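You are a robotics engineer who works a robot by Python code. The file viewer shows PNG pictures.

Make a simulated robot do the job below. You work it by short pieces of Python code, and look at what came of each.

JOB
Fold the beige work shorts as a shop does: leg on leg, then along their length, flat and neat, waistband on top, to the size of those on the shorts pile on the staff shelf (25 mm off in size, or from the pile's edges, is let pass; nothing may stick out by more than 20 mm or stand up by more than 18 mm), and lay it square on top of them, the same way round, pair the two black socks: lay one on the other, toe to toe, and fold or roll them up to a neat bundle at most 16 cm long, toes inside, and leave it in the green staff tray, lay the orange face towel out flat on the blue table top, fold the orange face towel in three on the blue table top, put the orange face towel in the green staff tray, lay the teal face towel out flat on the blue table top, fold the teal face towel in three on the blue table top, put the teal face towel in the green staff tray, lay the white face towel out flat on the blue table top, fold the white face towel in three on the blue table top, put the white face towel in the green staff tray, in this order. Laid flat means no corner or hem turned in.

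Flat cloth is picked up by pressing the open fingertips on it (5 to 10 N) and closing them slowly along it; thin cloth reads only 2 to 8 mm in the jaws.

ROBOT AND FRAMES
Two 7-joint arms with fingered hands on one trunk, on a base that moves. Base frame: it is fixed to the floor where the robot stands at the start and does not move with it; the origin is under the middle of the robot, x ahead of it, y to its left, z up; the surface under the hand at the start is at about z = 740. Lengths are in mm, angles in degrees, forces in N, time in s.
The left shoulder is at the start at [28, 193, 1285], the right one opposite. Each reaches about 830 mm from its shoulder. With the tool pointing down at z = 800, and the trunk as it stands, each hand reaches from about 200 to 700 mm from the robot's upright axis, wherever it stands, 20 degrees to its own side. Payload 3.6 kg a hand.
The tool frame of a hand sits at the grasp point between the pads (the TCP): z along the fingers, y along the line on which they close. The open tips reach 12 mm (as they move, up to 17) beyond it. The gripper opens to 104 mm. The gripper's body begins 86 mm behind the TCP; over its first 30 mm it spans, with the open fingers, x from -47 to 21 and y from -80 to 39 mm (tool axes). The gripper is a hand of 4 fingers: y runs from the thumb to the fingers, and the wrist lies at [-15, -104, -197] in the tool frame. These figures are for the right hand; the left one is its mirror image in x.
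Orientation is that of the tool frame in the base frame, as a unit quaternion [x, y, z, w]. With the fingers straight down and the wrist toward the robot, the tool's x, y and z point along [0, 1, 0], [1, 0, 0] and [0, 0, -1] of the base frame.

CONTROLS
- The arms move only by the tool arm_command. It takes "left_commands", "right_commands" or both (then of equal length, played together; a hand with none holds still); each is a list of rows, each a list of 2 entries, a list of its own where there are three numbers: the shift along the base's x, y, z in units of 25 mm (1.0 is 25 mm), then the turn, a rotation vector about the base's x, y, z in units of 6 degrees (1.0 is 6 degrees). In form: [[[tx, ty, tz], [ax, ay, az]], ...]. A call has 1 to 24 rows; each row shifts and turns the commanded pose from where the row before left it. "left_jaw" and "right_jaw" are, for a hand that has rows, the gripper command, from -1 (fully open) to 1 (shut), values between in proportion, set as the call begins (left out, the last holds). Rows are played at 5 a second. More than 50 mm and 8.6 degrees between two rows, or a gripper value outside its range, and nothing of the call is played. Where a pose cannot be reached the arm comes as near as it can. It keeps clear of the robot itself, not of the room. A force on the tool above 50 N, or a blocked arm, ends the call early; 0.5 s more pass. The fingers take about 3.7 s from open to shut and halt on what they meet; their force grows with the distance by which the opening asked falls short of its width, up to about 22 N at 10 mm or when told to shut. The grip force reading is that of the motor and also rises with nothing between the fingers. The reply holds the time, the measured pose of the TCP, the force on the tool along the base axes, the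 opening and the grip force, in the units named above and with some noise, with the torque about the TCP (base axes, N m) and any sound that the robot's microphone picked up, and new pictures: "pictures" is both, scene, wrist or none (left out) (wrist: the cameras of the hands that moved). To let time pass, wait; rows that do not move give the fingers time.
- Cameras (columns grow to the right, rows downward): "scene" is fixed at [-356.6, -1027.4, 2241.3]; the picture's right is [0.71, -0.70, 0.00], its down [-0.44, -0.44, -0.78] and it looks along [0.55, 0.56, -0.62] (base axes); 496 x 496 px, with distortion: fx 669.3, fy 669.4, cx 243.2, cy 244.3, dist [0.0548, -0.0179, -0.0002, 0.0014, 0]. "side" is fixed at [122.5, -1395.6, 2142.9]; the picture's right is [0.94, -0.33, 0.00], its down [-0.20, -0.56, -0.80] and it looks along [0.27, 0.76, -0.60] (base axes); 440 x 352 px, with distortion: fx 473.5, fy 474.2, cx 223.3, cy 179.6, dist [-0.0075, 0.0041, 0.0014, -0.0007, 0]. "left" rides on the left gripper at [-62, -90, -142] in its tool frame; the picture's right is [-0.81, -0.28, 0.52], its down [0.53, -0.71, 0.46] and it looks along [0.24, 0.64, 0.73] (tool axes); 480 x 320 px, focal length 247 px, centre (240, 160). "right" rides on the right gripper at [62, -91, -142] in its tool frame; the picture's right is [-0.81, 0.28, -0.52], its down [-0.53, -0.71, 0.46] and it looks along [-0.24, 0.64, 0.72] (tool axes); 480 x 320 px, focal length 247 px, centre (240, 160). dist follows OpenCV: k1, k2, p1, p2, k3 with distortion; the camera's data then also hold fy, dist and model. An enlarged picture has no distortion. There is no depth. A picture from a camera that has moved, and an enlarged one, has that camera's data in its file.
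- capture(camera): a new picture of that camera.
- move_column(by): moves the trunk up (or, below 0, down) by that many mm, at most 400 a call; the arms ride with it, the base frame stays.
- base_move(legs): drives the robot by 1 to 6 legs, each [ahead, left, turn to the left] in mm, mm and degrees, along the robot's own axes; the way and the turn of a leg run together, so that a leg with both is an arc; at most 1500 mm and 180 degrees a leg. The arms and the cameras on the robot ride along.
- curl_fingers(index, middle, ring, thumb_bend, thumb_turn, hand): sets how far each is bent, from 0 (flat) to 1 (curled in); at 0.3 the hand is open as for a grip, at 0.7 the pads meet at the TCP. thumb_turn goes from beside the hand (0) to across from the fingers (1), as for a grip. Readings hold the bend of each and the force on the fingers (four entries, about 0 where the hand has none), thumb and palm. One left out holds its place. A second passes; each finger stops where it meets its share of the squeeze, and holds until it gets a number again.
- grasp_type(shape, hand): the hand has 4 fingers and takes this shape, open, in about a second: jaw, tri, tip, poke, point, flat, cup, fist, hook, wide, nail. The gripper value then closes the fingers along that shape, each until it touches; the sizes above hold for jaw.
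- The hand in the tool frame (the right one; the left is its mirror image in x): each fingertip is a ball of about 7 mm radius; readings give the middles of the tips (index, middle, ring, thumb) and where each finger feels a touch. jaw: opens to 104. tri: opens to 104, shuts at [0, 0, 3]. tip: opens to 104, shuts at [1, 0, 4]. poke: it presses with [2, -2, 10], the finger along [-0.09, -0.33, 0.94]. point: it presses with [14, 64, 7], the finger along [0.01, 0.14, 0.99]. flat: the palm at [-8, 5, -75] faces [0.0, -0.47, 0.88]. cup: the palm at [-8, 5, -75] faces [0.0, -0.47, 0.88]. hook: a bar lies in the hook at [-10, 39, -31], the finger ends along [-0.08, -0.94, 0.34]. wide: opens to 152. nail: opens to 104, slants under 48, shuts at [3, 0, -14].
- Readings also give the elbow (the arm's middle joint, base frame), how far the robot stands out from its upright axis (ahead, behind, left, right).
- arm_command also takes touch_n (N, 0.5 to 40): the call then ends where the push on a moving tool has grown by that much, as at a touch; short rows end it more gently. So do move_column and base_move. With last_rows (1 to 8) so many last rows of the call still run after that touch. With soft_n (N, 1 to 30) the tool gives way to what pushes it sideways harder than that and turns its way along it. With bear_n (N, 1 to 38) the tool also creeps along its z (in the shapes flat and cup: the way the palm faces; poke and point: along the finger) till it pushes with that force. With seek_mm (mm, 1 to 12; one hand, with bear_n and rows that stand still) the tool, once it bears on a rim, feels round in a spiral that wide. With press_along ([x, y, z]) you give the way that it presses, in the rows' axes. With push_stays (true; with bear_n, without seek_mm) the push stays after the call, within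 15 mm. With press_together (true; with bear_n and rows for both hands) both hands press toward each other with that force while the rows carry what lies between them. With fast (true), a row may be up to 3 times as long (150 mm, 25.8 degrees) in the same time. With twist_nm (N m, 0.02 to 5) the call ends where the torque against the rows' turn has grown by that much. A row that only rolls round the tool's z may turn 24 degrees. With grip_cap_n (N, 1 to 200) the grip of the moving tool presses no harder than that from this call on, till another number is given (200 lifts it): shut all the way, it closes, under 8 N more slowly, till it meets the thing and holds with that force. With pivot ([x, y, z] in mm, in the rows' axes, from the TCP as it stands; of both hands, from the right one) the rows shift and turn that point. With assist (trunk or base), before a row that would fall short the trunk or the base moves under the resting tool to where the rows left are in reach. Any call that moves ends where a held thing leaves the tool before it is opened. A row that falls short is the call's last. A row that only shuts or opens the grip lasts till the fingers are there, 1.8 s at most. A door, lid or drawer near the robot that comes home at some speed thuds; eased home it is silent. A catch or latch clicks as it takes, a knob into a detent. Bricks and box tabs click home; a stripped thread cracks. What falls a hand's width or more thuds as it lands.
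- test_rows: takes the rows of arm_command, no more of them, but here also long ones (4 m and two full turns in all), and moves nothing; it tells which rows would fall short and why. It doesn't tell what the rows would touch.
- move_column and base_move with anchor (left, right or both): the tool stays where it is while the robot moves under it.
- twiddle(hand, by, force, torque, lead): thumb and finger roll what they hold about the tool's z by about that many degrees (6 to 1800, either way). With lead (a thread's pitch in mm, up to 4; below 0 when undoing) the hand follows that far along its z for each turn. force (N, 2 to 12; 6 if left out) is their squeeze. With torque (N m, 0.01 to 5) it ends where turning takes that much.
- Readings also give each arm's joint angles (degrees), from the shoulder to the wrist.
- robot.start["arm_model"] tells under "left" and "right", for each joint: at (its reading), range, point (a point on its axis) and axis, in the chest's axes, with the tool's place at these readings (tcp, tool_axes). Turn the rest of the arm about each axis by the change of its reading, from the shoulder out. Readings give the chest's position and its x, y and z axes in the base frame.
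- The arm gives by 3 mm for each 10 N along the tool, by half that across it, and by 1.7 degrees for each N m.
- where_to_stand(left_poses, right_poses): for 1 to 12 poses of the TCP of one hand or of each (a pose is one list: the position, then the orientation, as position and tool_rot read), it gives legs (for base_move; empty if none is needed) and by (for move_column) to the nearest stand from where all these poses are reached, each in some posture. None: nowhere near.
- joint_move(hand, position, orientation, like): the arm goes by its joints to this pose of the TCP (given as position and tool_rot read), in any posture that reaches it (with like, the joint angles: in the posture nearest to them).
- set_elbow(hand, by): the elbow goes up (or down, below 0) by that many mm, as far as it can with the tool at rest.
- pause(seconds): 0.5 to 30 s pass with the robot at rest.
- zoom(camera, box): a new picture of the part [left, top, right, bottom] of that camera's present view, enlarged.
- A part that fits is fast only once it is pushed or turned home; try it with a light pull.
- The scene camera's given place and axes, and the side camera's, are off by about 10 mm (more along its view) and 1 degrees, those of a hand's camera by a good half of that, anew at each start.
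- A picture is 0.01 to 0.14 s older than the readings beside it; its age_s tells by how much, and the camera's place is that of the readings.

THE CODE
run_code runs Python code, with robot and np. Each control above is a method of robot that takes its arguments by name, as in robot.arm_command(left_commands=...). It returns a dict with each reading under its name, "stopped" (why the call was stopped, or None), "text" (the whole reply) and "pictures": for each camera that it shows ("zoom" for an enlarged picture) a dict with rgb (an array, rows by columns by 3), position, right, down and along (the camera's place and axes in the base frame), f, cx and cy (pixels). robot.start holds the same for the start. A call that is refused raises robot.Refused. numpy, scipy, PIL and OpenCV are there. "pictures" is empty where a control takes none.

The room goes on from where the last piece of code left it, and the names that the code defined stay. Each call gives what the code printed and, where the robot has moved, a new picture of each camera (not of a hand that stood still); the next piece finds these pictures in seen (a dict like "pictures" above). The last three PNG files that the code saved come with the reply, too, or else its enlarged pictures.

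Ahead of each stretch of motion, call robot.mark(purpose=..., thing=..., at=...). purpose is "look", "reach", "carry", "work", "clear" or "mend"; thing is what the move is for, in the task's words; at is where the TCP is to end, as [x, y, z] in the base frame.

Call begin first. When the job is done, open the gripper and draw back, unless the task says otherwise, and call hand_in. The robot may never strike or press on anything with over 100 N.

Request:
begin()

```text
The code runs in /workdir/runs/start0.
t: 0.0
left_position: [259.9, 131.1, 1340.5]
left_tool_rot: [0.707, 0.708, 0.0, 0.001]
left_force: [0.0, 0.0, 0.0]
left_ft_torque: [0.0, 0.0, 0.0]
left_grip_width: 103.9
left_grip_force: 0.0
left_shape: jaw
left_bend: [0.3, 0.3, 0.3, 0.3, 0.97]
left_finger forces: [0.0, 0.1, 0.0, 0.0, 0.1, 0.0]
left_fingertips: [[-6.1, 58.3, 2.9], [10.8, 58.3, 4.1], [28.8, 60.2, 0.1], [0.0, -59.3, 1.3]]
left_joint angles: [16.4, 132.1, 57.1, 134.5, 123.7, -76.0, 71.8]
left_elbow: [33.0, 408.0, 1513.0]
right_position: [423.3, -146.7, 1285.2]
right_tool_rot: [0.708, 0.707, -0.001, 0.001]
right_force: [0.0, 0.0, 0.0]
right_ft_torque: [0.0, 0.0, 0.0]
right_grip_width: 103.7
right_grip_force: 0.1
right_shape: jaw
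right_bend: [0.3, 0.3, 0.3, 0.3, 0.97]
right_finger forces: [0.0, 0.1, 0.1, 0.1, 0.1, 0.0]
right_fingertips: [[6.1, 58.0, 3.0], [-11.6, 59.0, 3.9], [-28.1, 59.3, 0.4], [0.4, -58.6, 2.4]]
right_joint angles: [124.9, 50.2, -74.3, 119.5, 82.7, -97.9, 67.5]
right_elbow: [232.0, -414.0, 1372.0]
trunk travel left (down, up): [-507.0, 29.0]
robot x, y, heading: [-0.4, -2.0, -0.2]
stands out: [500.0, 260.0, 480.0, 480.0]
chest position: [8.4, 0.0, 1289.8]
chest axes: [[0.971, 0.0, -0.2392], [0.0, 1.0, 0.0], [0.2392, 0.0, 0.971]]
at 0 s; pictures: scene, right, left, side
```

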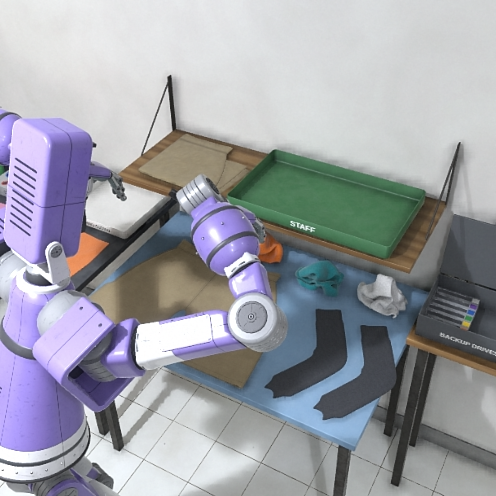

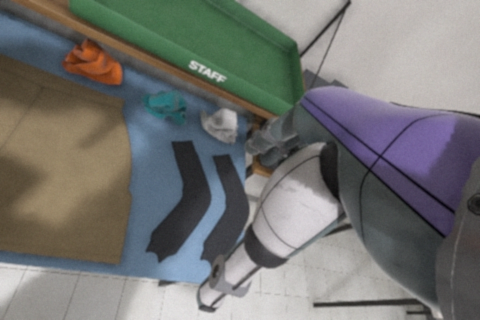

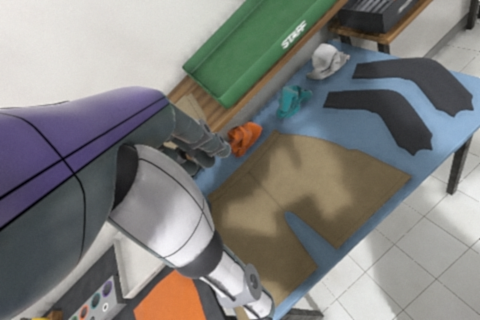

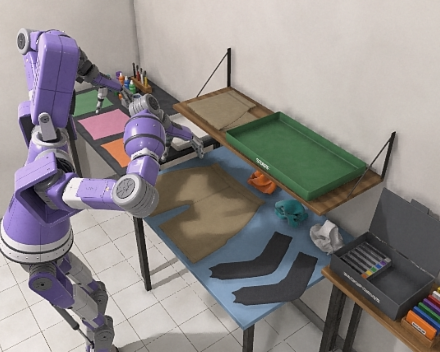

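```python
import numpy as np, cv2, time
from PIL import Image
print(robot.start.keys())
for k,v in robot.start['pictures'].items():
    print(k,{a:(b if a!='rgb' else b.shape) for a,b in v.items()})
print(robot.start['arm_model'])
def save(p,name,s=1):
    im=p['rgb'] if isinstance(p,dict) else p
    if s!=1: im=cv2.resize(im,None,fx=s,fy=s,interpolation=cv2.INTER_CUBIC)
    Image.fromarray(im.astype(np.uint8)).save(name)
z1=robot.zoom(camera='scene',box=[90,110,290,310])
z2=robot.zoom(camera='side',box=[130,70,290,230])
z3=robot.zoom(camera='side',box=[130,140,350,330])
for z in (z1,z2,z3): print({a:(b if a!='rgb' else b.shape) for a,b in z['pictures']['zoom'].items()})
```

```text
dict_keys(['stopped', 'text', 't', 'left_position', 'left_tool_rot', 'left_force', 'left_ft_torque', 'left_grip_width', 'left_grip_force', 'left_shape', 'left_bend', 'left_finger forces', 'left_fingertips', 'left_joint angles', 'left_elbow', 'right_position', 'right_tool_rot', 'right_force', 'right_ft_torque', 'right_grip_width', 'right_grip_force', 'right_shape', 'right_bend', 'right_finger forces', 'right_fingertips', 'right_joint angles', 'right_elbow', 'trunk travel left (down, up)', 'robot x, y, heading', 'stands out', 'chest position', 'chest axes', 'pictures', 'arm_model'])
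scene {'position': array([ -356.6, -1027.4,  2241.3]), 'right': array([ 0.7129, -0.7013,  0.    ]), 'down': array([-0.4371, -0.4444, -0.7819]), 'along': array([ 0.5483,  0.5574, -0.6234]), 'f': 669.3, 'cx': 243.2, 'cy': 244.3, 'fy': 669.4, 'dist': array([ 0.0548, -0.0179, -0.0002,  0.0014,  0.    ]), 'model': 'radial', 'age_s': 0.044, 'rgb': (496, 496, 3)}
right {'position': array([ 332.1,  -83.9, 1427.1]), 'right': array([ 0.2753, -0.8101,  0.5176]), 'down': array([-0.7137, -0.533 , -0.4546]), 'along': array([ 0.6442, -0.2441, -0.7249]), 'f': 246.6, 'cx': 240.0, 'cy': 160.0, 'age_s': 0.038, 'rgb': (320, 480, 3)}
left {'position': array([ 169.3,   69.1, 1483.1]), 'right': array([-0.2727, -0.8116, -0.5166]), 'down': array([-0.7141,  0.5306, -0.4567]), 'along': array([ 0.6448,  0.2444, -0.7243]), 'f': 246.6, 'cx': 240.0, 'cy': 160.0, 'age_s': 0.025, 'rgb': (320, 480, 3)}
side {'position': array([  122.5, -1395.6,  2142.9]), 'right': array([ 0.9426, -0.334 ,  0.    ]), 'down': array([-0.1993, -0.5623, -0.8025]), 'along': array([ 0.2681,  0.7564, -0.5966]), 'f': 473.5, 'cx': 223.3, 'cy': 179.6, 'fy': 474.2, 'dist': array([-0.0075,  0.0041,  0.0014, -0.0007,  0.    ]), 'model': 'radial', 'age_s': 0.05, 'rgb': (352, 440, 3)}
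{'left': {'at': [16.38, 132.08, 57.09, 134.49, 123.67, -76.04, 71.8], 'range': [[-66.0, 170.0], [-23.0, 147.0], [-147.0, 147.0], [2.0, 144.0], [-164.0, 164.0], [-115.0, 115.0], [-172.0, 172.0]], 'point': [[20.0, 124.6, 0.0], [20.0, 192.6, 0.0], [2.3, 262.1, 60.2], [-28.9, 407.8, 222.5], [9.1, 326.8, 259.1], [83.4, 146.3, 275.8], [126.0, 146.3, 241.1]], 'axis': [[0.0, -1.0, 0.0], [0.9594, 0.0, 0.282], [0.189, -0.7422, -0.643], [0.9192, 0.3641, -0.1501], [-0.379, 0.9215, -0.0852], [-0.5989, -0.3144, -0.7365], [-0.7761, 0.0009, 0.6307]], 'slides': [False, False, False, False, False, False, False], 'tcp': [232.1, 131.1, 109.4], 'tool_axes': [[-0.0007, 1.0, -0.0022], [0.9707, 0.0012, 0.2403], [0.2403, -0.002, -0.9707]]}, 'right': {'at': [124.91, 50.17, -74.3, 119.51, 82.75, -97.95, 67.46], 'range': [[-66.0, 170.0], [-23.0, 147.0], [-147.0, 147.0], [2.0, 144.0], [-164.0, 164.0], [-115.0, 115.0], [-172.0, 172.0]], 'point': [[20.0, -124.6, 0.0], [20.0, -192.6, 0.0], [69.2, -264.5, 34.3], [197.0, -414.2, 133.2], [229.2, -340.5, 186.8], [255.4, -161.3, 261.4], [298.1, -161.4, 226.6]], 'axis': [[0.0, -1.0, 0.0], [0.5723, 0.0, -0.82], [0.5253, -0.7679, 0.3666], [-0.7214, -0.1734, 0.6705], [0.134, 0.9149, 0.3807], [0.583, -0.3835, 0.7163], [0.7751, -0.0017, -0.6318]], 'slides': [False, False, False, False, False, False, False], 'tcp': [404.0, -146.7, 94.8], 'tool_axes': [[0.0014, 1.0, -0.001], [0.9711, -0.0011, 0.2388], [0.2388, -0.0013, -0.9711]]}}
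{'position': array([ -356.6, -1027.4,  2241.3]), 'right': array([ 0.7129, -0.7013,  0.    ]), 'down': array([-0.4371, -0.4444, -0.7819]), 'along': array([ 0.5483,  0.5574, -0.6234]), 'f': 1662.6, 'cx': 379.7, 'cy': 332.8, 'age_s': 0.044, 'rgb': (496, 496, 3)}
{'position': array([  122.5, -1395.6,  2142.9]), 'right': array([ 0.9426, -0.334 ,  0.    ]), 'down': array([-0.1993, -0.5623, -0.8025]), 'along': array([ 0.2681,  0.7564, -0.5966]), 'f': 1038.1, 'cx': 249.0, 'cy': 240.3, 'age_s': 0.05, 'rgb': (351, 440, 3)}
{'position': array([  122.5, -1395.6,  2142.9]), 'right': array([ 0.9426, -0.334 ,  0.    ]), 'down': array([-0.1993, -0.5623, -0.8025]), 'along': array([ 0.2681,  0.7564, -0.5966]), 'f': 874.7, 'cx': 188.9, 'cy': 73.2, 'age_s': 0.05, 'rgb': (351, 440, 3)}
at 0 s; pictures: 002_zoom.png, 003_zoom.png, 004_zoom.png
```

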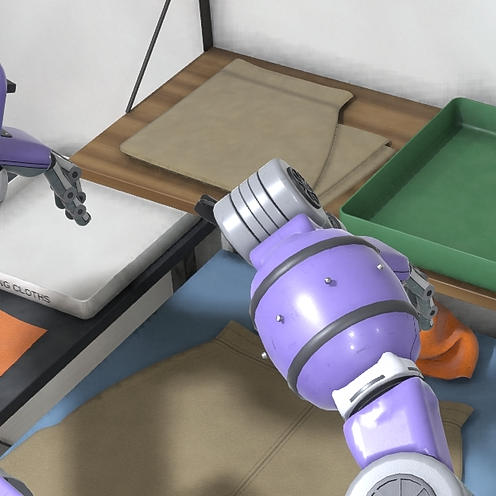

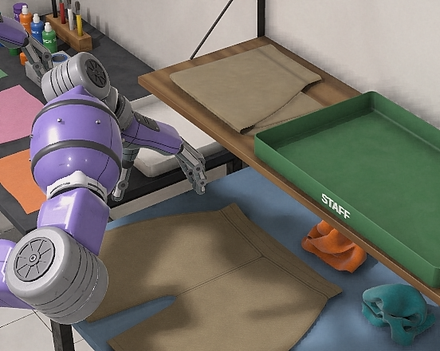

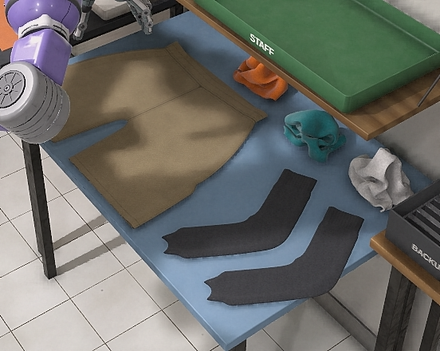

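```python
from scipy.spatial.transform import Rotation as Rot
def proj(p,P):
    P=np.asarray(P,float); d=P-p['position']
    x=d@p['right']; y=d@p['down']; z=d@p['along']
    x=x/z;y=y/z
    if p.get('dist') is not None:
        k1,k2,p1,p2,k3=p['dist']; r2=x*x+y*y; g=1+k1*r2+k2*r2*r2+k3*r2**3
        x,y=x*g+2*p1*x*y+p2*(r2+2*x*x), y*g+p1*(r2+2*y*y)+2*p2*x*y
    u=p['f']*x+p['cx']; v=p.get('fy',p['f'])*y+p['cy']
    u=np.where(z>0,u,-1e4)
    return np.stack([u,v],-1)
def ray(p,uv):
    x=(uv[0]-p['cx'])/p['f']; y=(uv[1]-p['cy'])/p.get('fy',p['f'])
    if p.get('dist') is not None:
        o=cv2.undistortPoints(np.array([[[x,y]]],float),np.eye(3),np.array(p['dist'],float))[0,0]; x,y=o
    d=p['right']*x+p['down']*y+p['along']; return d/np.linalg.norm(d)
def onz(p,uv,z):
    d=ray(p,uv); return p['position']+d*(z-p['position'][2])/d[2]
def tri(*obs):
    A=np.zeros((3,3));b=np.zeros(3)
    for p,uv in obs:
        d=ray(p,uv);M=np.eye(3)-np.outer(d,d);A+=M;b+=M@p['position']
    X=np.linalg.solve(A,b)
    return X,[float(np.linalg.norm(np.cross(X-p['position'],ray(p,uv)))) for p,uv in obs]
def ortho(p,z,xr,yr,s=1.0,grid=50,name=None,gain=1.0,gamma=1.0,lines=True):
    # picture: up=+x, left=+y
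    xs=np.arange(xr[1],xr[0],-1/s); ys=np.arange(yr[1],yr[0],-1/s)
    X,Y=np.meshgrid(xs,ys,indexing='ij')
    uv=proj(p,np.stack([X,Y,np.full_like(X,z)],-1)).astype(np.float32)
    im=cv2.remap(np.ascontiguousarray(p['rgb']),uv[...,0],uv[...,1],cv2.INTER_CUBIC)
    im=(np.clip((im/255.*gain),0,1)**gamma*255).astype(np.uint8)
    im=np.ascontiguousarray(im)
    if grid:
        ov=im.copy()
        for x in np.arange(np.ceil(xr[0]/grid)*grid,xr[1],grid):
            r=int(round((xr[1]-x)*s)); 
            if lines: cv2.line(ov,(0,r),(im.shape[1],r),(255,255,255),1)
        for y in np.arange(np.ceil(yr[0]/grid)*grid,yr[1],grid):
            c=int(round((yr[1]-y)*s)); 
            if lines: cv2.line(ov,(c,0),(c,im.shape[0]),(255,255,255),1)
        im=cv2.addWeighted(im,0.78,ov,0.22,0)
        for x in np.arange(np.ceil(xr[0]/grid)*grid,xr[1],grid):
            r=int(round((xr[1]-x)*s)); cv2.putText(im,str(int(x)),(1,r+4),0,0.35,(255,255,0),1)
        for y in np.arange(np.ceil(yr[0]/grid)*grid,yr[1],grid):
            c=int(round((yr[1]-y)*s)); cv2.putText(im,str(int(y)),(c-12,10),0,0.35,(255,255,0),1)
    if name: Image.fromarray(im).save(name)
    return im
S0=robot.start['pictures']
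ortho(S0['side'],740,(150,950),(-700,500),0.85,name='a.png')
ortho(S0['scene'],740,(150,950),(-700,500),0.85,name='b.png')
a=ortho(S0['left'],740,(150,950),(-700,500),0.7);b=ortho(S0['right'],740,(150,950),(-700,500),0.7)
save(np.vstack([a,b]),'c.png')
```

```text
at 0 s; pictures: a.png, b.png, c.png
```

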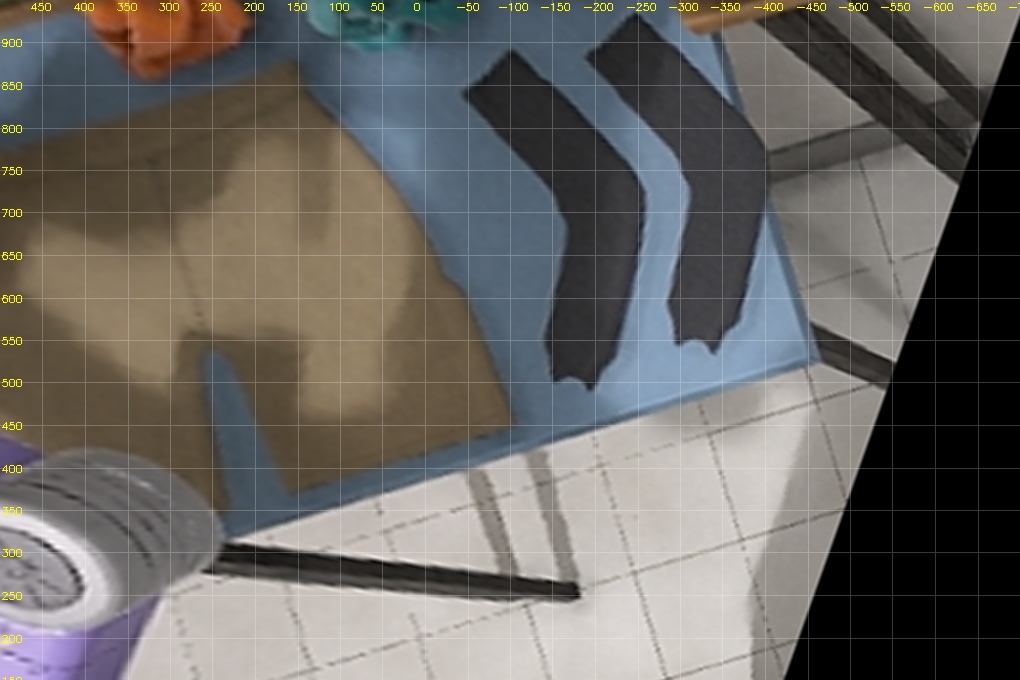

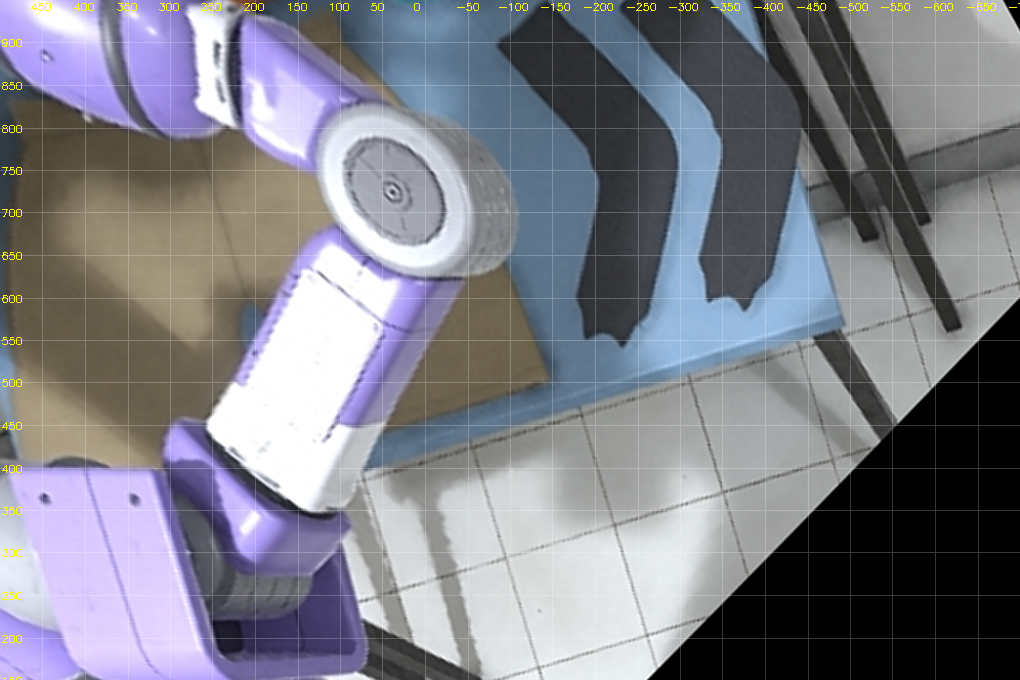

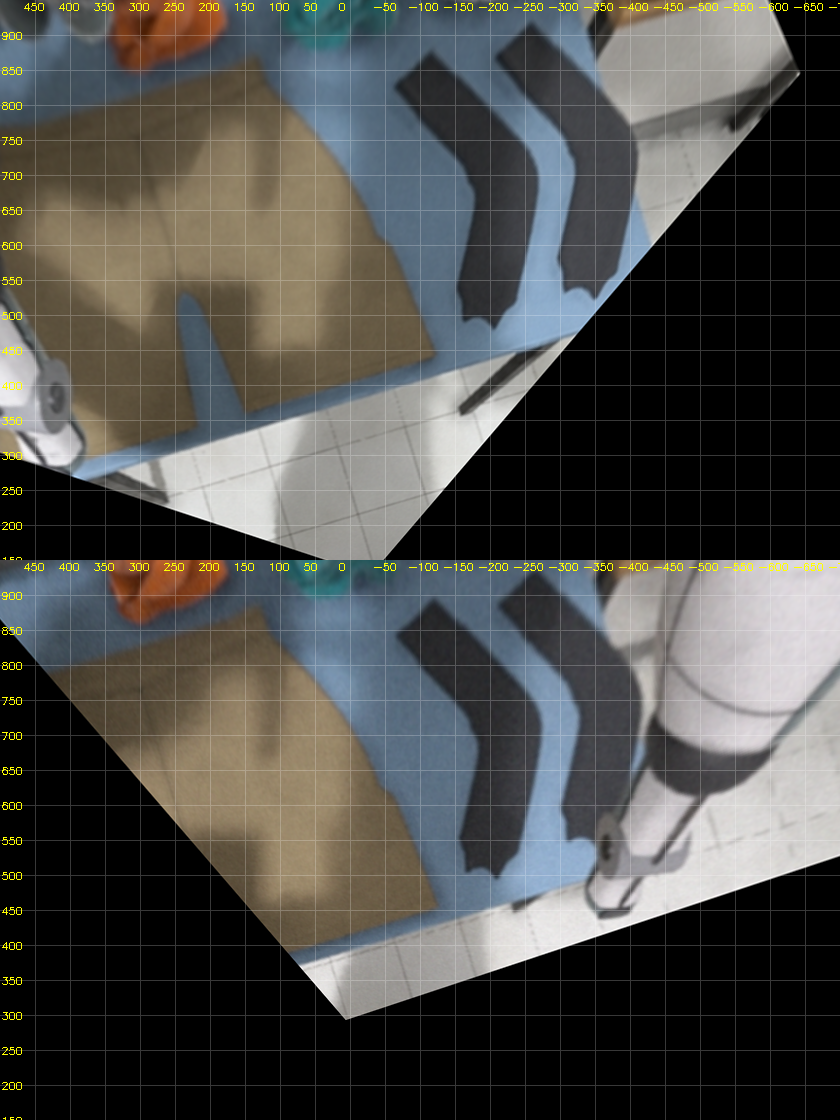

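```python
def Z(cam,box):
    return robot.zoom(camera=cam,box=[int(b) for b in box])['pictures']['zoom']
SZ={'scene':(496,496),'side':(440,352),'left':(480,320),'right':(480,320)}
def hires(cam,box=None,k=3,base=None):
    # undistorted mosaic at k x magnification
    W,H=SZ[cam]
    if box is None: box=[0,0,W,H]
    tw,th=W/k,H/k
    nx=int(np.ceil((box[2]-box[0])/(tw*0.9)-0.11)); ny=int(np.ceil((box[3]-box[1])/(th*0.9)-0.11))
    nx=max(nx,1);ny=max(ny,1)
    xs=np.linspace(box[0],max(box[2]-tw,box[0]),nx); ys=np.linspace(box[1],max(box[3]-th,box[1]),ny)
    tiles=[Z(cam,[min(x,W-tw),min(y,H-th),min(x+tw,W),min(y+th,H)]) for y in ys for x in xs]
    t0=tiles[0]; f=t0['f']
    x0=min(-t['cx']/t['f'] for t in tiles); x1=max((t['rgb'].shape[1]-t['cx'])/t['f'] for t in tiles)
    y0=min(-t['cy']/t['f'] for t in tiles); y1=max((t['rgb'].shape[0]-t['cy'])/t['f'] for t in tiles)
    w=int((x1-x0)*f);h=int((y1-y0)*f);cx=-x0*f;cy=-y0*f
    acc=np.zeros((h,w,3),np.float32);wt=np.zeros((h,w),np.float32)
    for t in tiles:
        s=f/t['f']; M=np.array([[s,0,cx-s*t['cx']],[0,s,cy-s*t['cy']]])
        hh,ww=t['rgb'].shape[:2]
        m=np.minimum.outer(np.minimum(np.arange(hh)+1,hh-np.arange(hh)),np.minimum(np.arange(ww)+1,ww-np.arange(ww))).astype(np.float32)
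        m=np.minimum(m,20)
        mw=cv2.warpAffine(m,M,(w,h)); 
        acc+=cv2.warpAffine(t['rgb'].astype(np.float32),M,(w,h),borderMode=cv2.BORDER_REPLICATE)*mw[...,None]; wt+=mw
    out=dict(t0); out.update(rgb=np.clip(acc/np.maximum(wt,1e-6)[...,None],0,255).astype(np.uint8),f=f,cx=cx,cy=cy); out['cam']=cam
    return out
t=time.time()
Hside=hires('side',[120,60,400,345],4); Hscene=hires('scene',[90,100,470,460],3.5)
print(time.time()-t,Hside['rgb'].shape,Hscene['rgb'].shape)
save(Hside,'a.png');save(Hscene,'b.png')
```

```text
7.9862799644470215 (1135, 1118, 3) (1263, 1332, 3)
at 0 s; pictures: a.png, b.png
```

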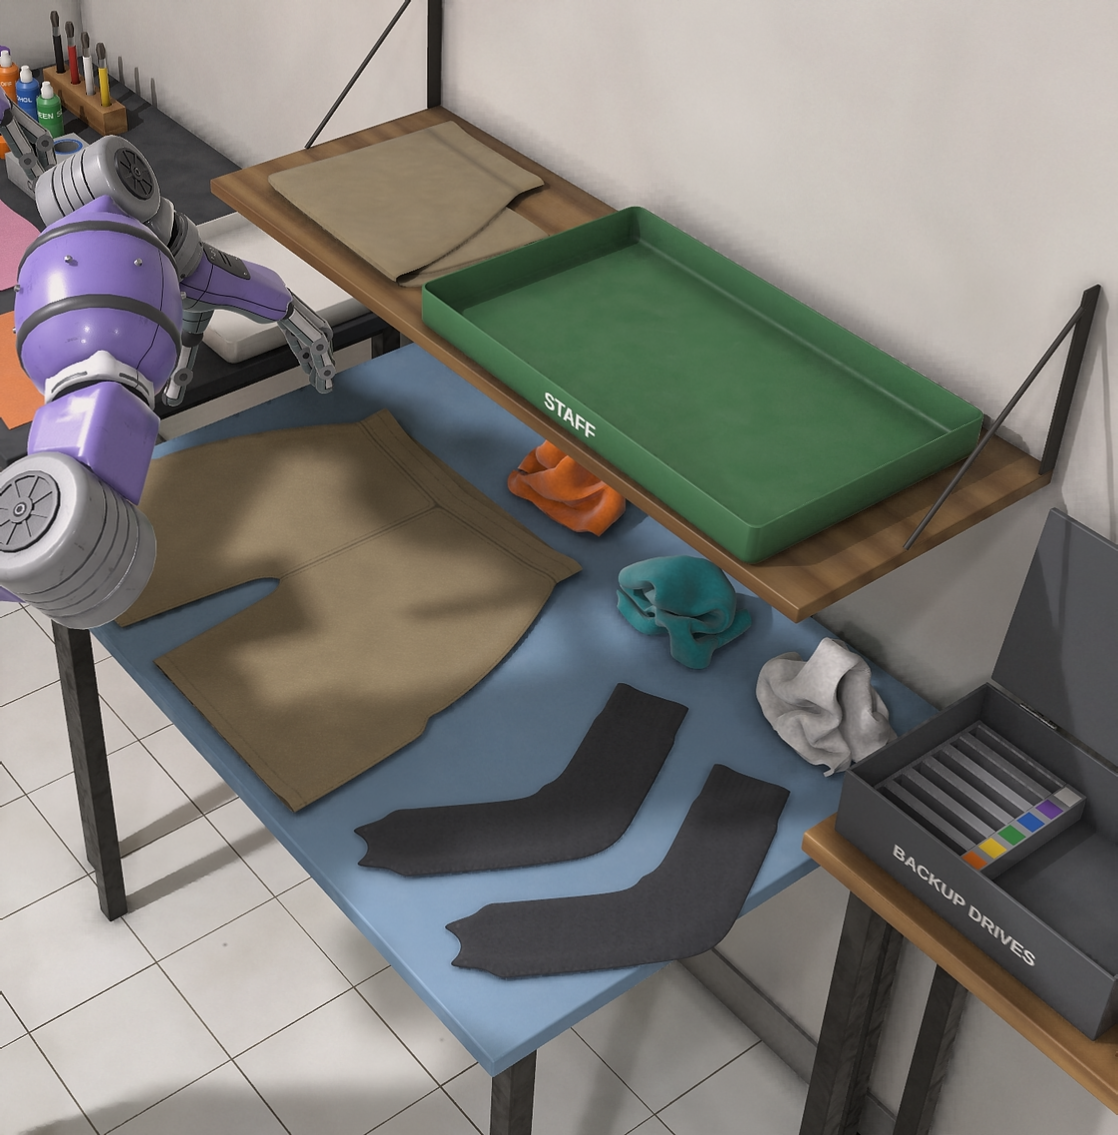

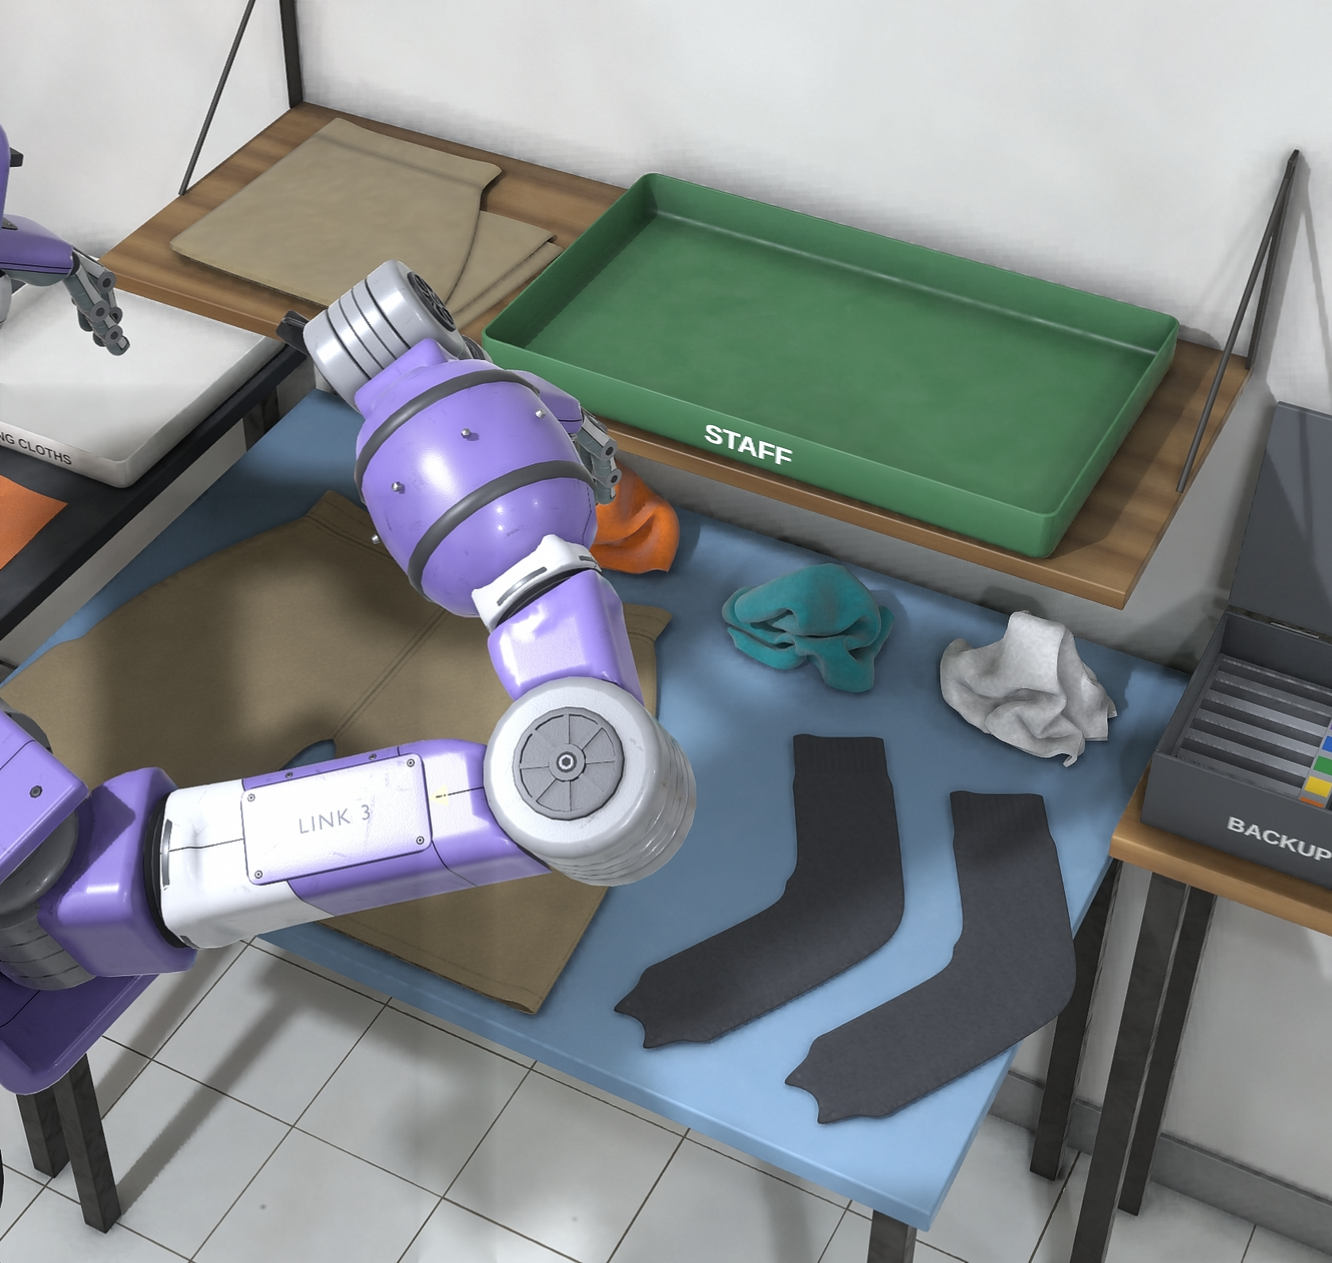

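```python
Hl=hires('left',None,2.7); Hr=hires('right',None,2.7)
save(Hl,'a.png');save(Hr,'b.png'); print(Hl['rgb'].shape,Hr['rgb'].shape)
```

```text
(867, 1301, 3) (867, 1301, 3)
at 0 s; pictures: a.png, b.png
```

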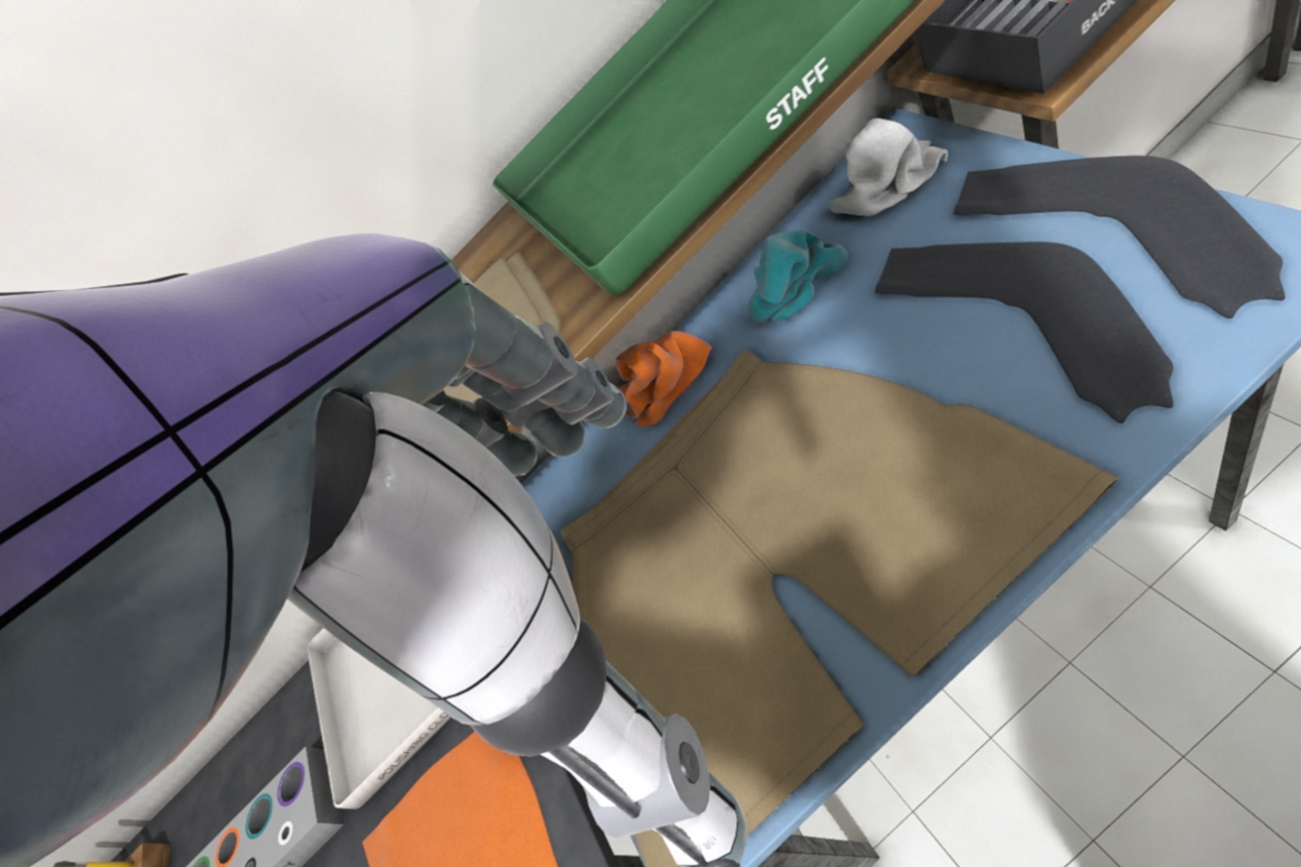

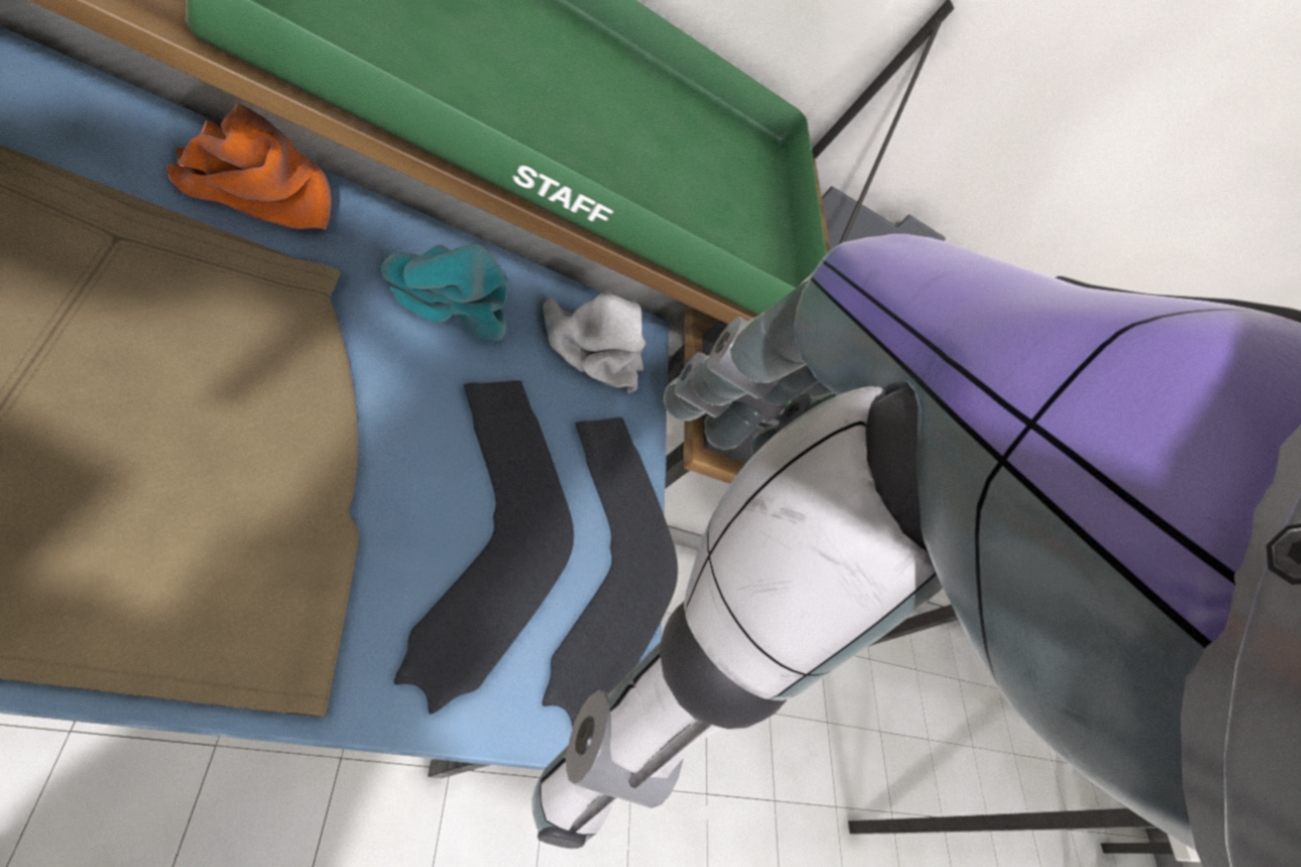

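```python
from scipy.optimize import least_squares
def tipw(r,h,i):
    return np.array(r[h+'_position'])+Rot.from_quat(r[h+'_tool_rot']).apply(r[h+'_fingertips'][i])
r0=robot.start
pts={
'hemRo':dict(side=(297,810),scene=(537,1013),left=(1117,479),right=(325,715)),
'waistR':dict(side=(581,570),scene=(671,617),left=(750,351),right=(340,269)),
's1cl':dict(side=(617,683),scene=(795,735),left=(875,291),right=(465,383)),
's1cr':dict(side=(688,707),scene=(884,738),left=(891,248),right=(521,380)),
's2cl':dict(side=(714,764),scene=(951,792),left=(953,213),right=(575,422)),
's2cr':dict(side=(789,790),scene=(1042,795),left=(968,171),right=(622,418)),
's1tl':dict(side=(354,831),scene=(614,1007),left=(1121,423),right=(394,682)),
's1tr':dict(side=(360,866),scene=(646,1047),left=(1173,406),right=(431,713)),
's2tl':dict(side=(446,927),scene=(785,1080),left=(1229,318),right=(543,704)),
's2tr':dict(side=(452,964),scene=(821,1122),left=(1284,298)),
'seam':dict(side=(437,507),left=(677,467),right=(115,237)),
'waistL':dict(side=(387,409),scene=(328,491),left=(561,530)),
'hemRi':dict(side=(155,661),left=(915,675)),
'hemLi':dict(side=(121,626),left=(863,724)),
'A':dict(side=(570,416),scene=(748,445),left=(797,95),right=(563,194)),
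'tabFR':dict(side=(495,1062),scene=(928,1213)),
'shFR':dict(side=(799,609),scene=(1124,595)),
'shFL':dict(side=(211,180),scene=(100,260)),
'pileWL':dict(side=(452,122),scene=(337,118)),
'pileWR':dict(side=(543,183),scene=(501,169)),
'rodR':dict(side=(1098,286),scene=(1296,151),right=(950,3)),
'btab':dict(side=(803,838),scene=(1112,838)),
}
known=[('side',(173,396),tipw(r0,'right',3)),('side',(324,383),tipw(r0,'right',2)),('scene',(605,493),tipw(r0,'right',2)),('scene',(119,346),tipw(r0,'left',0))]
H0=dict(side=Hside,scene=Hscene,left=Hl,right=Hr)
for c,uv,P in known: print(c,uv,proj(H0[c],P))
def corr(p,c):
    # c: rotvec in camera axes (deg), shift in camera axes (mm)
    q=dict(p); A=np.stack([p['right'],p['down'],p['along']],1)
    U,_,Vt=np.linalg.svd(A);A=U@Vt
    B=A@Rot.from_rotvec(np.radians(c[:3])).as_matrix()
    q['right'],q['down'],q['along']=B[:,0],B[:,1],B[:,2]; q['position']=p['position']+A@np.array(c[3:6]); return q
cams=['side','scene','left','right']; names=list(pts)
flat=names[:14]
def res(x):
    C={c:corr(H0[c],x[6*i:6*i+6]) for i,c in enumerate(cams)}
    P=x[25:].reshape(-1,3); zt=x[24]; o=[]
    for n,X in zip(names,P):
        for c,uv in pts[n].items(): o+=list((proj(C[c],X)-uv)/1.2)
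        if n in flat: o.append((X[2]-zt)/2.0)
    for c,uv,X in known: o+=list((proj(C[c],X)-uv)/3)
    for i,c in enumerate(cams):
        k=1 if i<2 else 0.55
        o+=list(x[6*i:6*i+3]/(0.7*k))+list(x[6*i+3:6*i+6]/np.array([7,7,12])/k)
    o.append((zt-743)/8)
    return np.array(o)
x0=np.r_[np.zeros(24),743,np.concatenate([tri(*[(H0[c],uv) for c,uv in pts[n].items()])[0] for n in names])]
s=least_squares(res,x0,loss='soft_l1'); x=s.x
np.set_printoptions(precision=1,suppress=True,linewidth=150)
CC={c:x[6*i:6*i+6] for i,c in enumerate(cams)}
print({c:np.round(v,2).tolist() for c,v in CC.items()},x[24],np.sqrt(np.mean(s.fun**2)))
PW=dict(zip(names,x[25:].reshape(-1,3)))
for n in names: print(n,PW[n],[np.round(proj(corr(H0[c],CC[c]),PW[n])-uv,1).tolist() for c,uv in pts[n].items()])
```

```text
side (173, 396) [178.38782911 402.12790811]
side (324, 383) [328.21359459 391.42334775]
scene (605, 493) [539.80183194 510.64312567]
scene (119, 346) [ 49.44062704 356.7054389 ]
{'side': [-0.33, -0.03, 0.23, 3.95, -2.7, -5.51], 'scene': [-0.41, -1.21, 0.61, -10.28, 0.16, -7.44], 'left': [0.29, -0.0, -0.41, 0.31, -2.64, 4.68], 'right': [-0.18, -0.14, -0.27, -2.03, 1.0, 0.19]} 741.6826066440436 0.6723382637328517
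hemRo [ 450.7 -126.1  742.3] [[-0.8, 3.1], [-0.2, -0.2], [0.1, -1.7], [-0.6, -0.7]]
waistR [872.6 125.7 742.3] [[-0.0, 0.3], [0.7, -0.2], [-1.8, -0.8], [-1.5, 3.6]]
s1cl [832.8 -64.8 744. ] [[1.4, 0.3], [-0.2, 0.0], [0.1, 0.2], [-0.7, 0.3]]
s1cr [ 889.2 -120.7  740.3] [[0.2, 0.4], [-1.2, -0.5], [0.8, -0.6], [0.2, -0.3]]
s2cl [ 876.2 -207.9  743. ] [[0.8, 0.1], [-0.3, 0.0], [0.2, 0.6], [-0.1, 0.2]]
s2cr [ 931.4 -264.7  740.6] [[-0.0, 0.4], [-0.6, -0.3], [0.7, -0.1], [0.5, -0.9]]
s1tl [ 498.9 -165.5  741.1] [[0.2, -1.5], [0.1, 0.7], [0.1, -0.2], [-0.1, 0.1]]
s1tr [ 489.3 -210.8  740.5] [[-0.7, -0.8], [0.3, 0.3], [-0.5, -0.0], [0.6, 0.4]]
s2tl [ 542.7 -309.7  740.9] [[0.0, -1.3], [0.5, 0.4], [0.4, -0.2], [-0.7, 0.0]]
s2tr [ 532.3 -354.4  741.5] [[0.4, 0.3], [-0.4, -0.4], [0.3, 0.1]]
seam [756.3 297.3 741.3] [[-0.7, -0.2], [-0.3, 0.5], [0.8, -0.1]]
waistL [765.9 508.6 743.2] [[0.1, 1.3], [0.8, -0.2], [-0.8, 3.3]]
hemRi [368.4 142.5 741.6] [[-1.2, 0.4], [-0.4, -0.8]]
hemLi [347.3 212.3 741.7] [[-0.1, 0.0], [-0.0, -0.1]]
A [ 761.1  -56.2 1108.8] [[0.0, -0.3], [-0.1, -0.8], [0.4, 2.4], [0.9, 0.2]]
tabFR [ 533.4 -459.   730.1] [[0.0, -0.0], [0.0, 0.0]]
shFR [ 845.4 -356.7 1083.5] [[-0.3, 1.1], [0.0, -0.9]]
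shFL [ 563.9  541.9 1101.6] [[0.3, -2.3], [-0.0, 1.2]]
pileWL [ 885.7  596.7 1093.2] [[-0.0, 0.1], [0.0, -0.1]]
pileWR [ 928.4  407.3 1095.6] [[-0.0, 0.0], [0.0, -0.0]]
rodR [1167.7 -259.7 1285.1] [[-0.4, -0.0], [0.6, 0.3], [-0.2, -0.6]]
btab [ 886.4 -362.8  791.8] [[0.4, -2.4], [-0.0, 1.7]]
at 0 s; pictures: none, as the robot has not moved
```

```python
ANG=17.0
def setang(a):
    global ANG,RT
    ANG=a; RT=Rot.from_euler('z',a,degrees=True)
setang(17.0)
def T2B(P): return RT.apply(np.asarray(P,float))
def B2T(P): return RT.inv().apply(np.asarray(P,float))
def toT(p):
    q=dict(p)
    for k in ('position','right','down','along'): q[k]=B2T(p[k])
    return q
def fix(p,cam): return toT(corr(p,CC[cam]))
for n in names: print(n,B2T(PW[n]))
F0={c:fix(H0[c],c) for c in cams}
ortho(F0['side'],742,(300,1120),(-660,480),1.1,name='a.png',gamma=0.8)
ortho(F0['scene'],742,(300,1120),(-660,480),1.1,name='b.png',gamma=0.8)
a=ortho(F0['side'],1095,(660,1100),(-100,440),1.5,gamma=0.8);b=ortho(F0['scene'],1095,(660,1100),(-100,440),1.5,gamma=0.8)
save(np.hstack([a,b]),'c.png')
```

```text
hemRo [ 394.1 -252.4  742.3]
waistR [ 871.2 -134.9  742.3]
s1cl [ 777.4 -305.4  744. ]
s1cr [ 815.1 -375.4  740.3]
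s2cl [ 777.1 -455.   743. ]
s2cr [ 813.3 -525.4  740.6]
s1tl [ 428.7 -304.2  741.1]
s1tr [ 406.2 -344.7  740.5]
s2tl [ 428.4 -454.8  740.9]
s2tr [ 405.4 -494.6  741.5]
seam [810.2  63.1 741.3]
waistL [881.2 262.5 743.2]
hemRi [394.   28.6 741.6]
hemLi [394.2 101.5 741.7]
A [ 711.4 -276.2 1108.8]
tabFR [ 375.9 -594.9  730.1]
shFR [ 704.2 -588.3 1083.5]
shFL [ 697.7  353.3 1101.6]
pileWL [1021.5  311.6 1093.2]
pileWR [1006.9  118.1 1095.6]
rodR [1040.7 -589.7 1285.1]
btab [ 741.6 -606.1  791.8]
at 0 s; pictures: a.png, b.png, c.png
```

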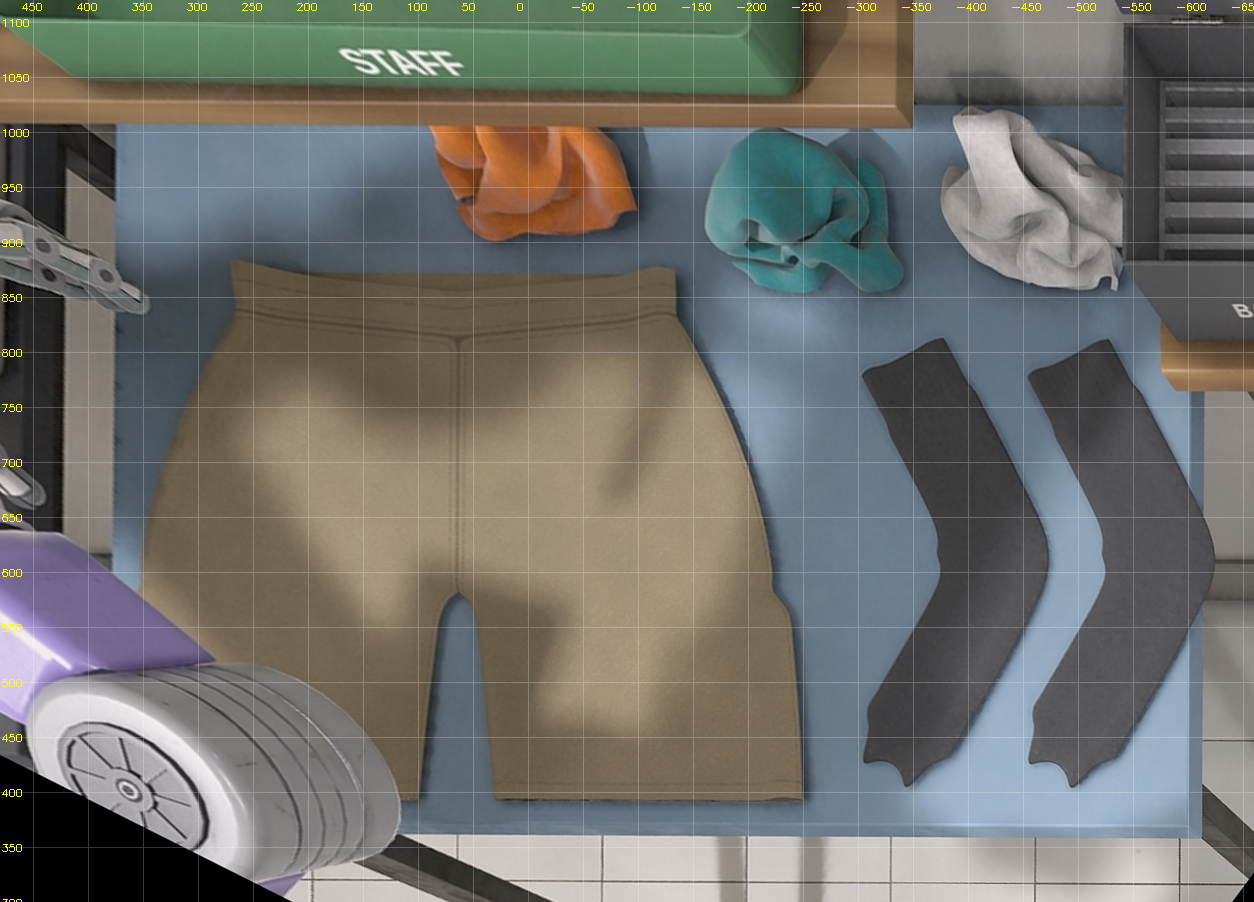

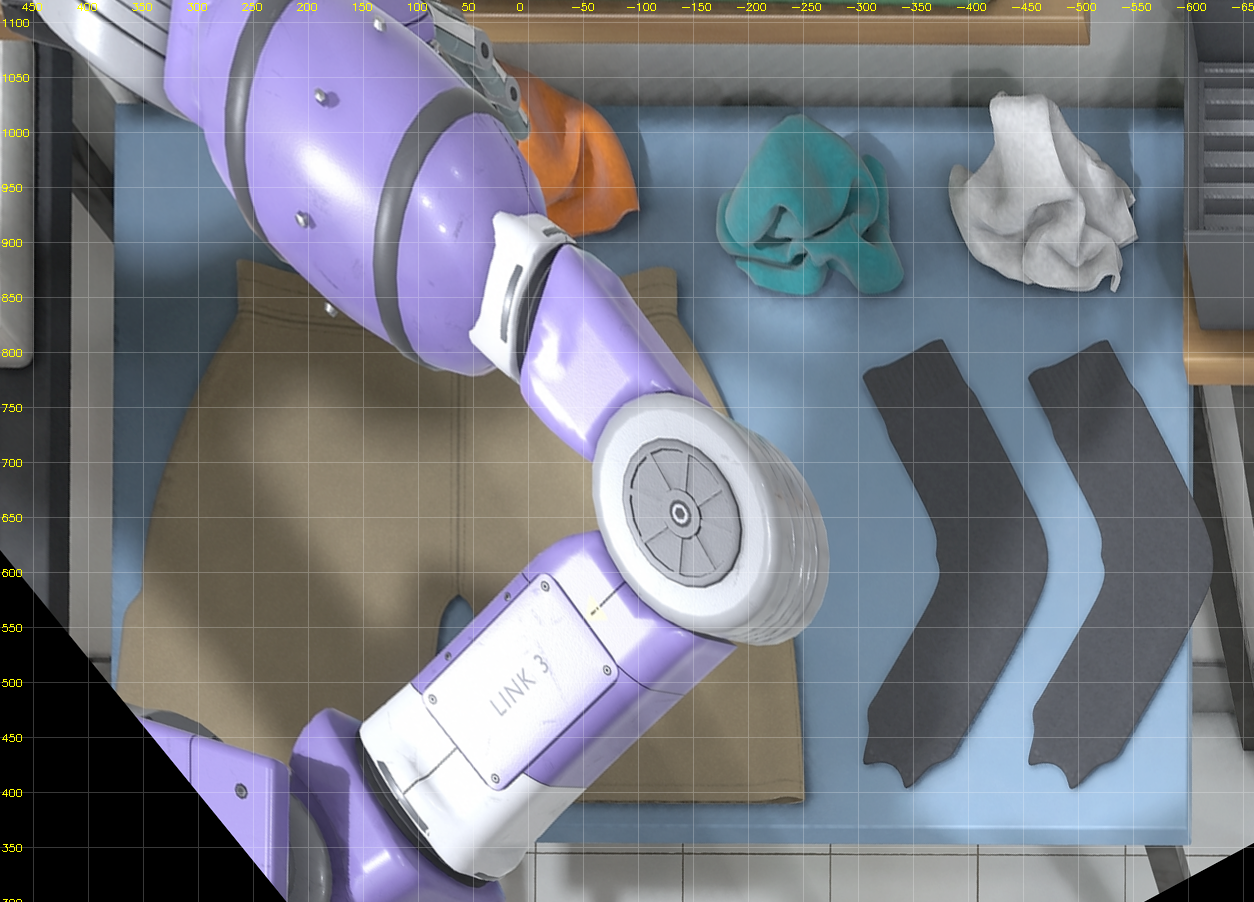

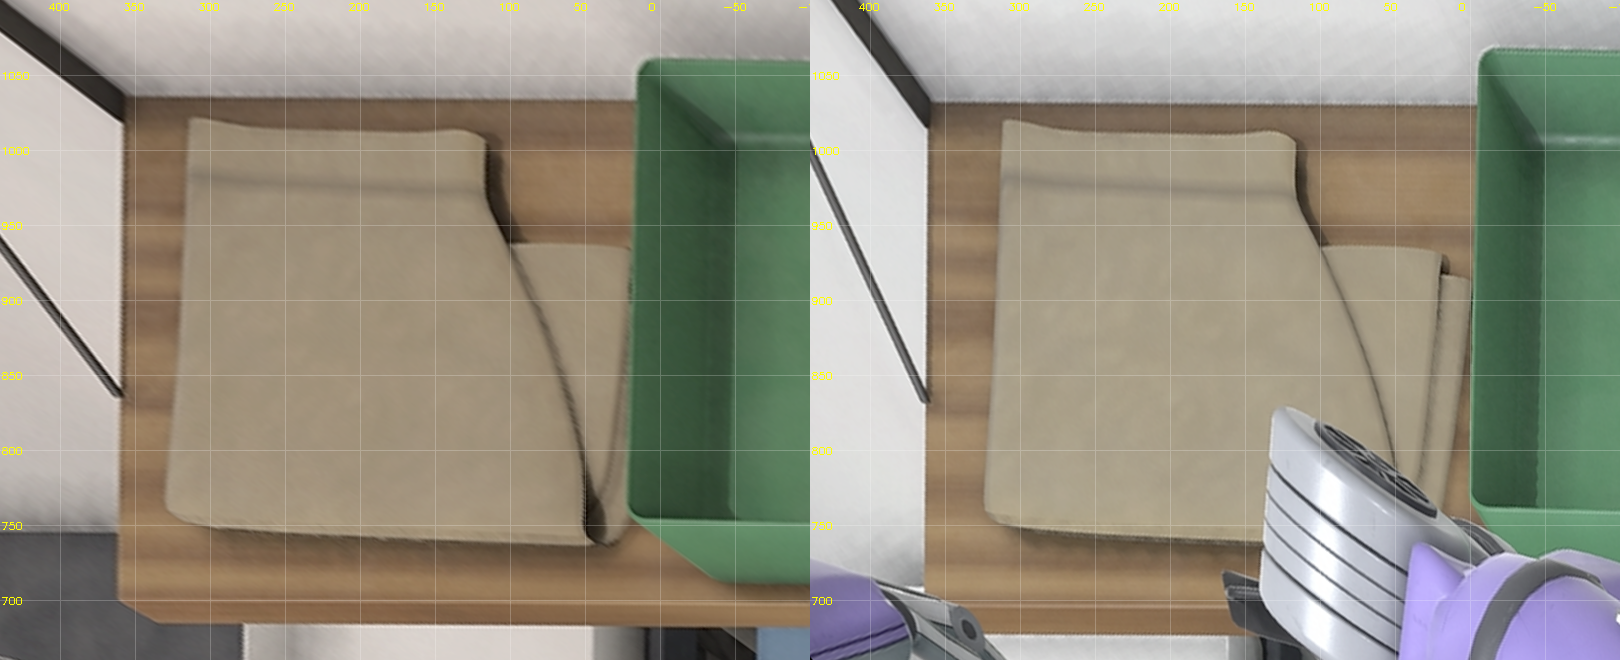

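```python
a=Z('side',[175,82,265,140]); b=Z('scene',[130,125,260,205]); 
save(np.vstack([cv2.resize(a['rgb'],(1100,int(1100*a['rgb'].shape[0]/a['rgb'].shape[1])),interpolation=cv2.INTER_CUBIC),cv2.resize(b['rgb'],(1100,int(1100*b['rgb'].shape[0]/b['rgb'].shape[1])),interpolation=cv2.INTER_CUBIC)]),'a.png')
Hrob=hires('side',[0,0,220,352],3); save(Hrob,'b.png')
Hrob2=hires('scene',[0,90,220,496],2.5); save(Hrob2,'c.png')
```

```text
at 0 s; pictures: a.png, b.png, c.png
```

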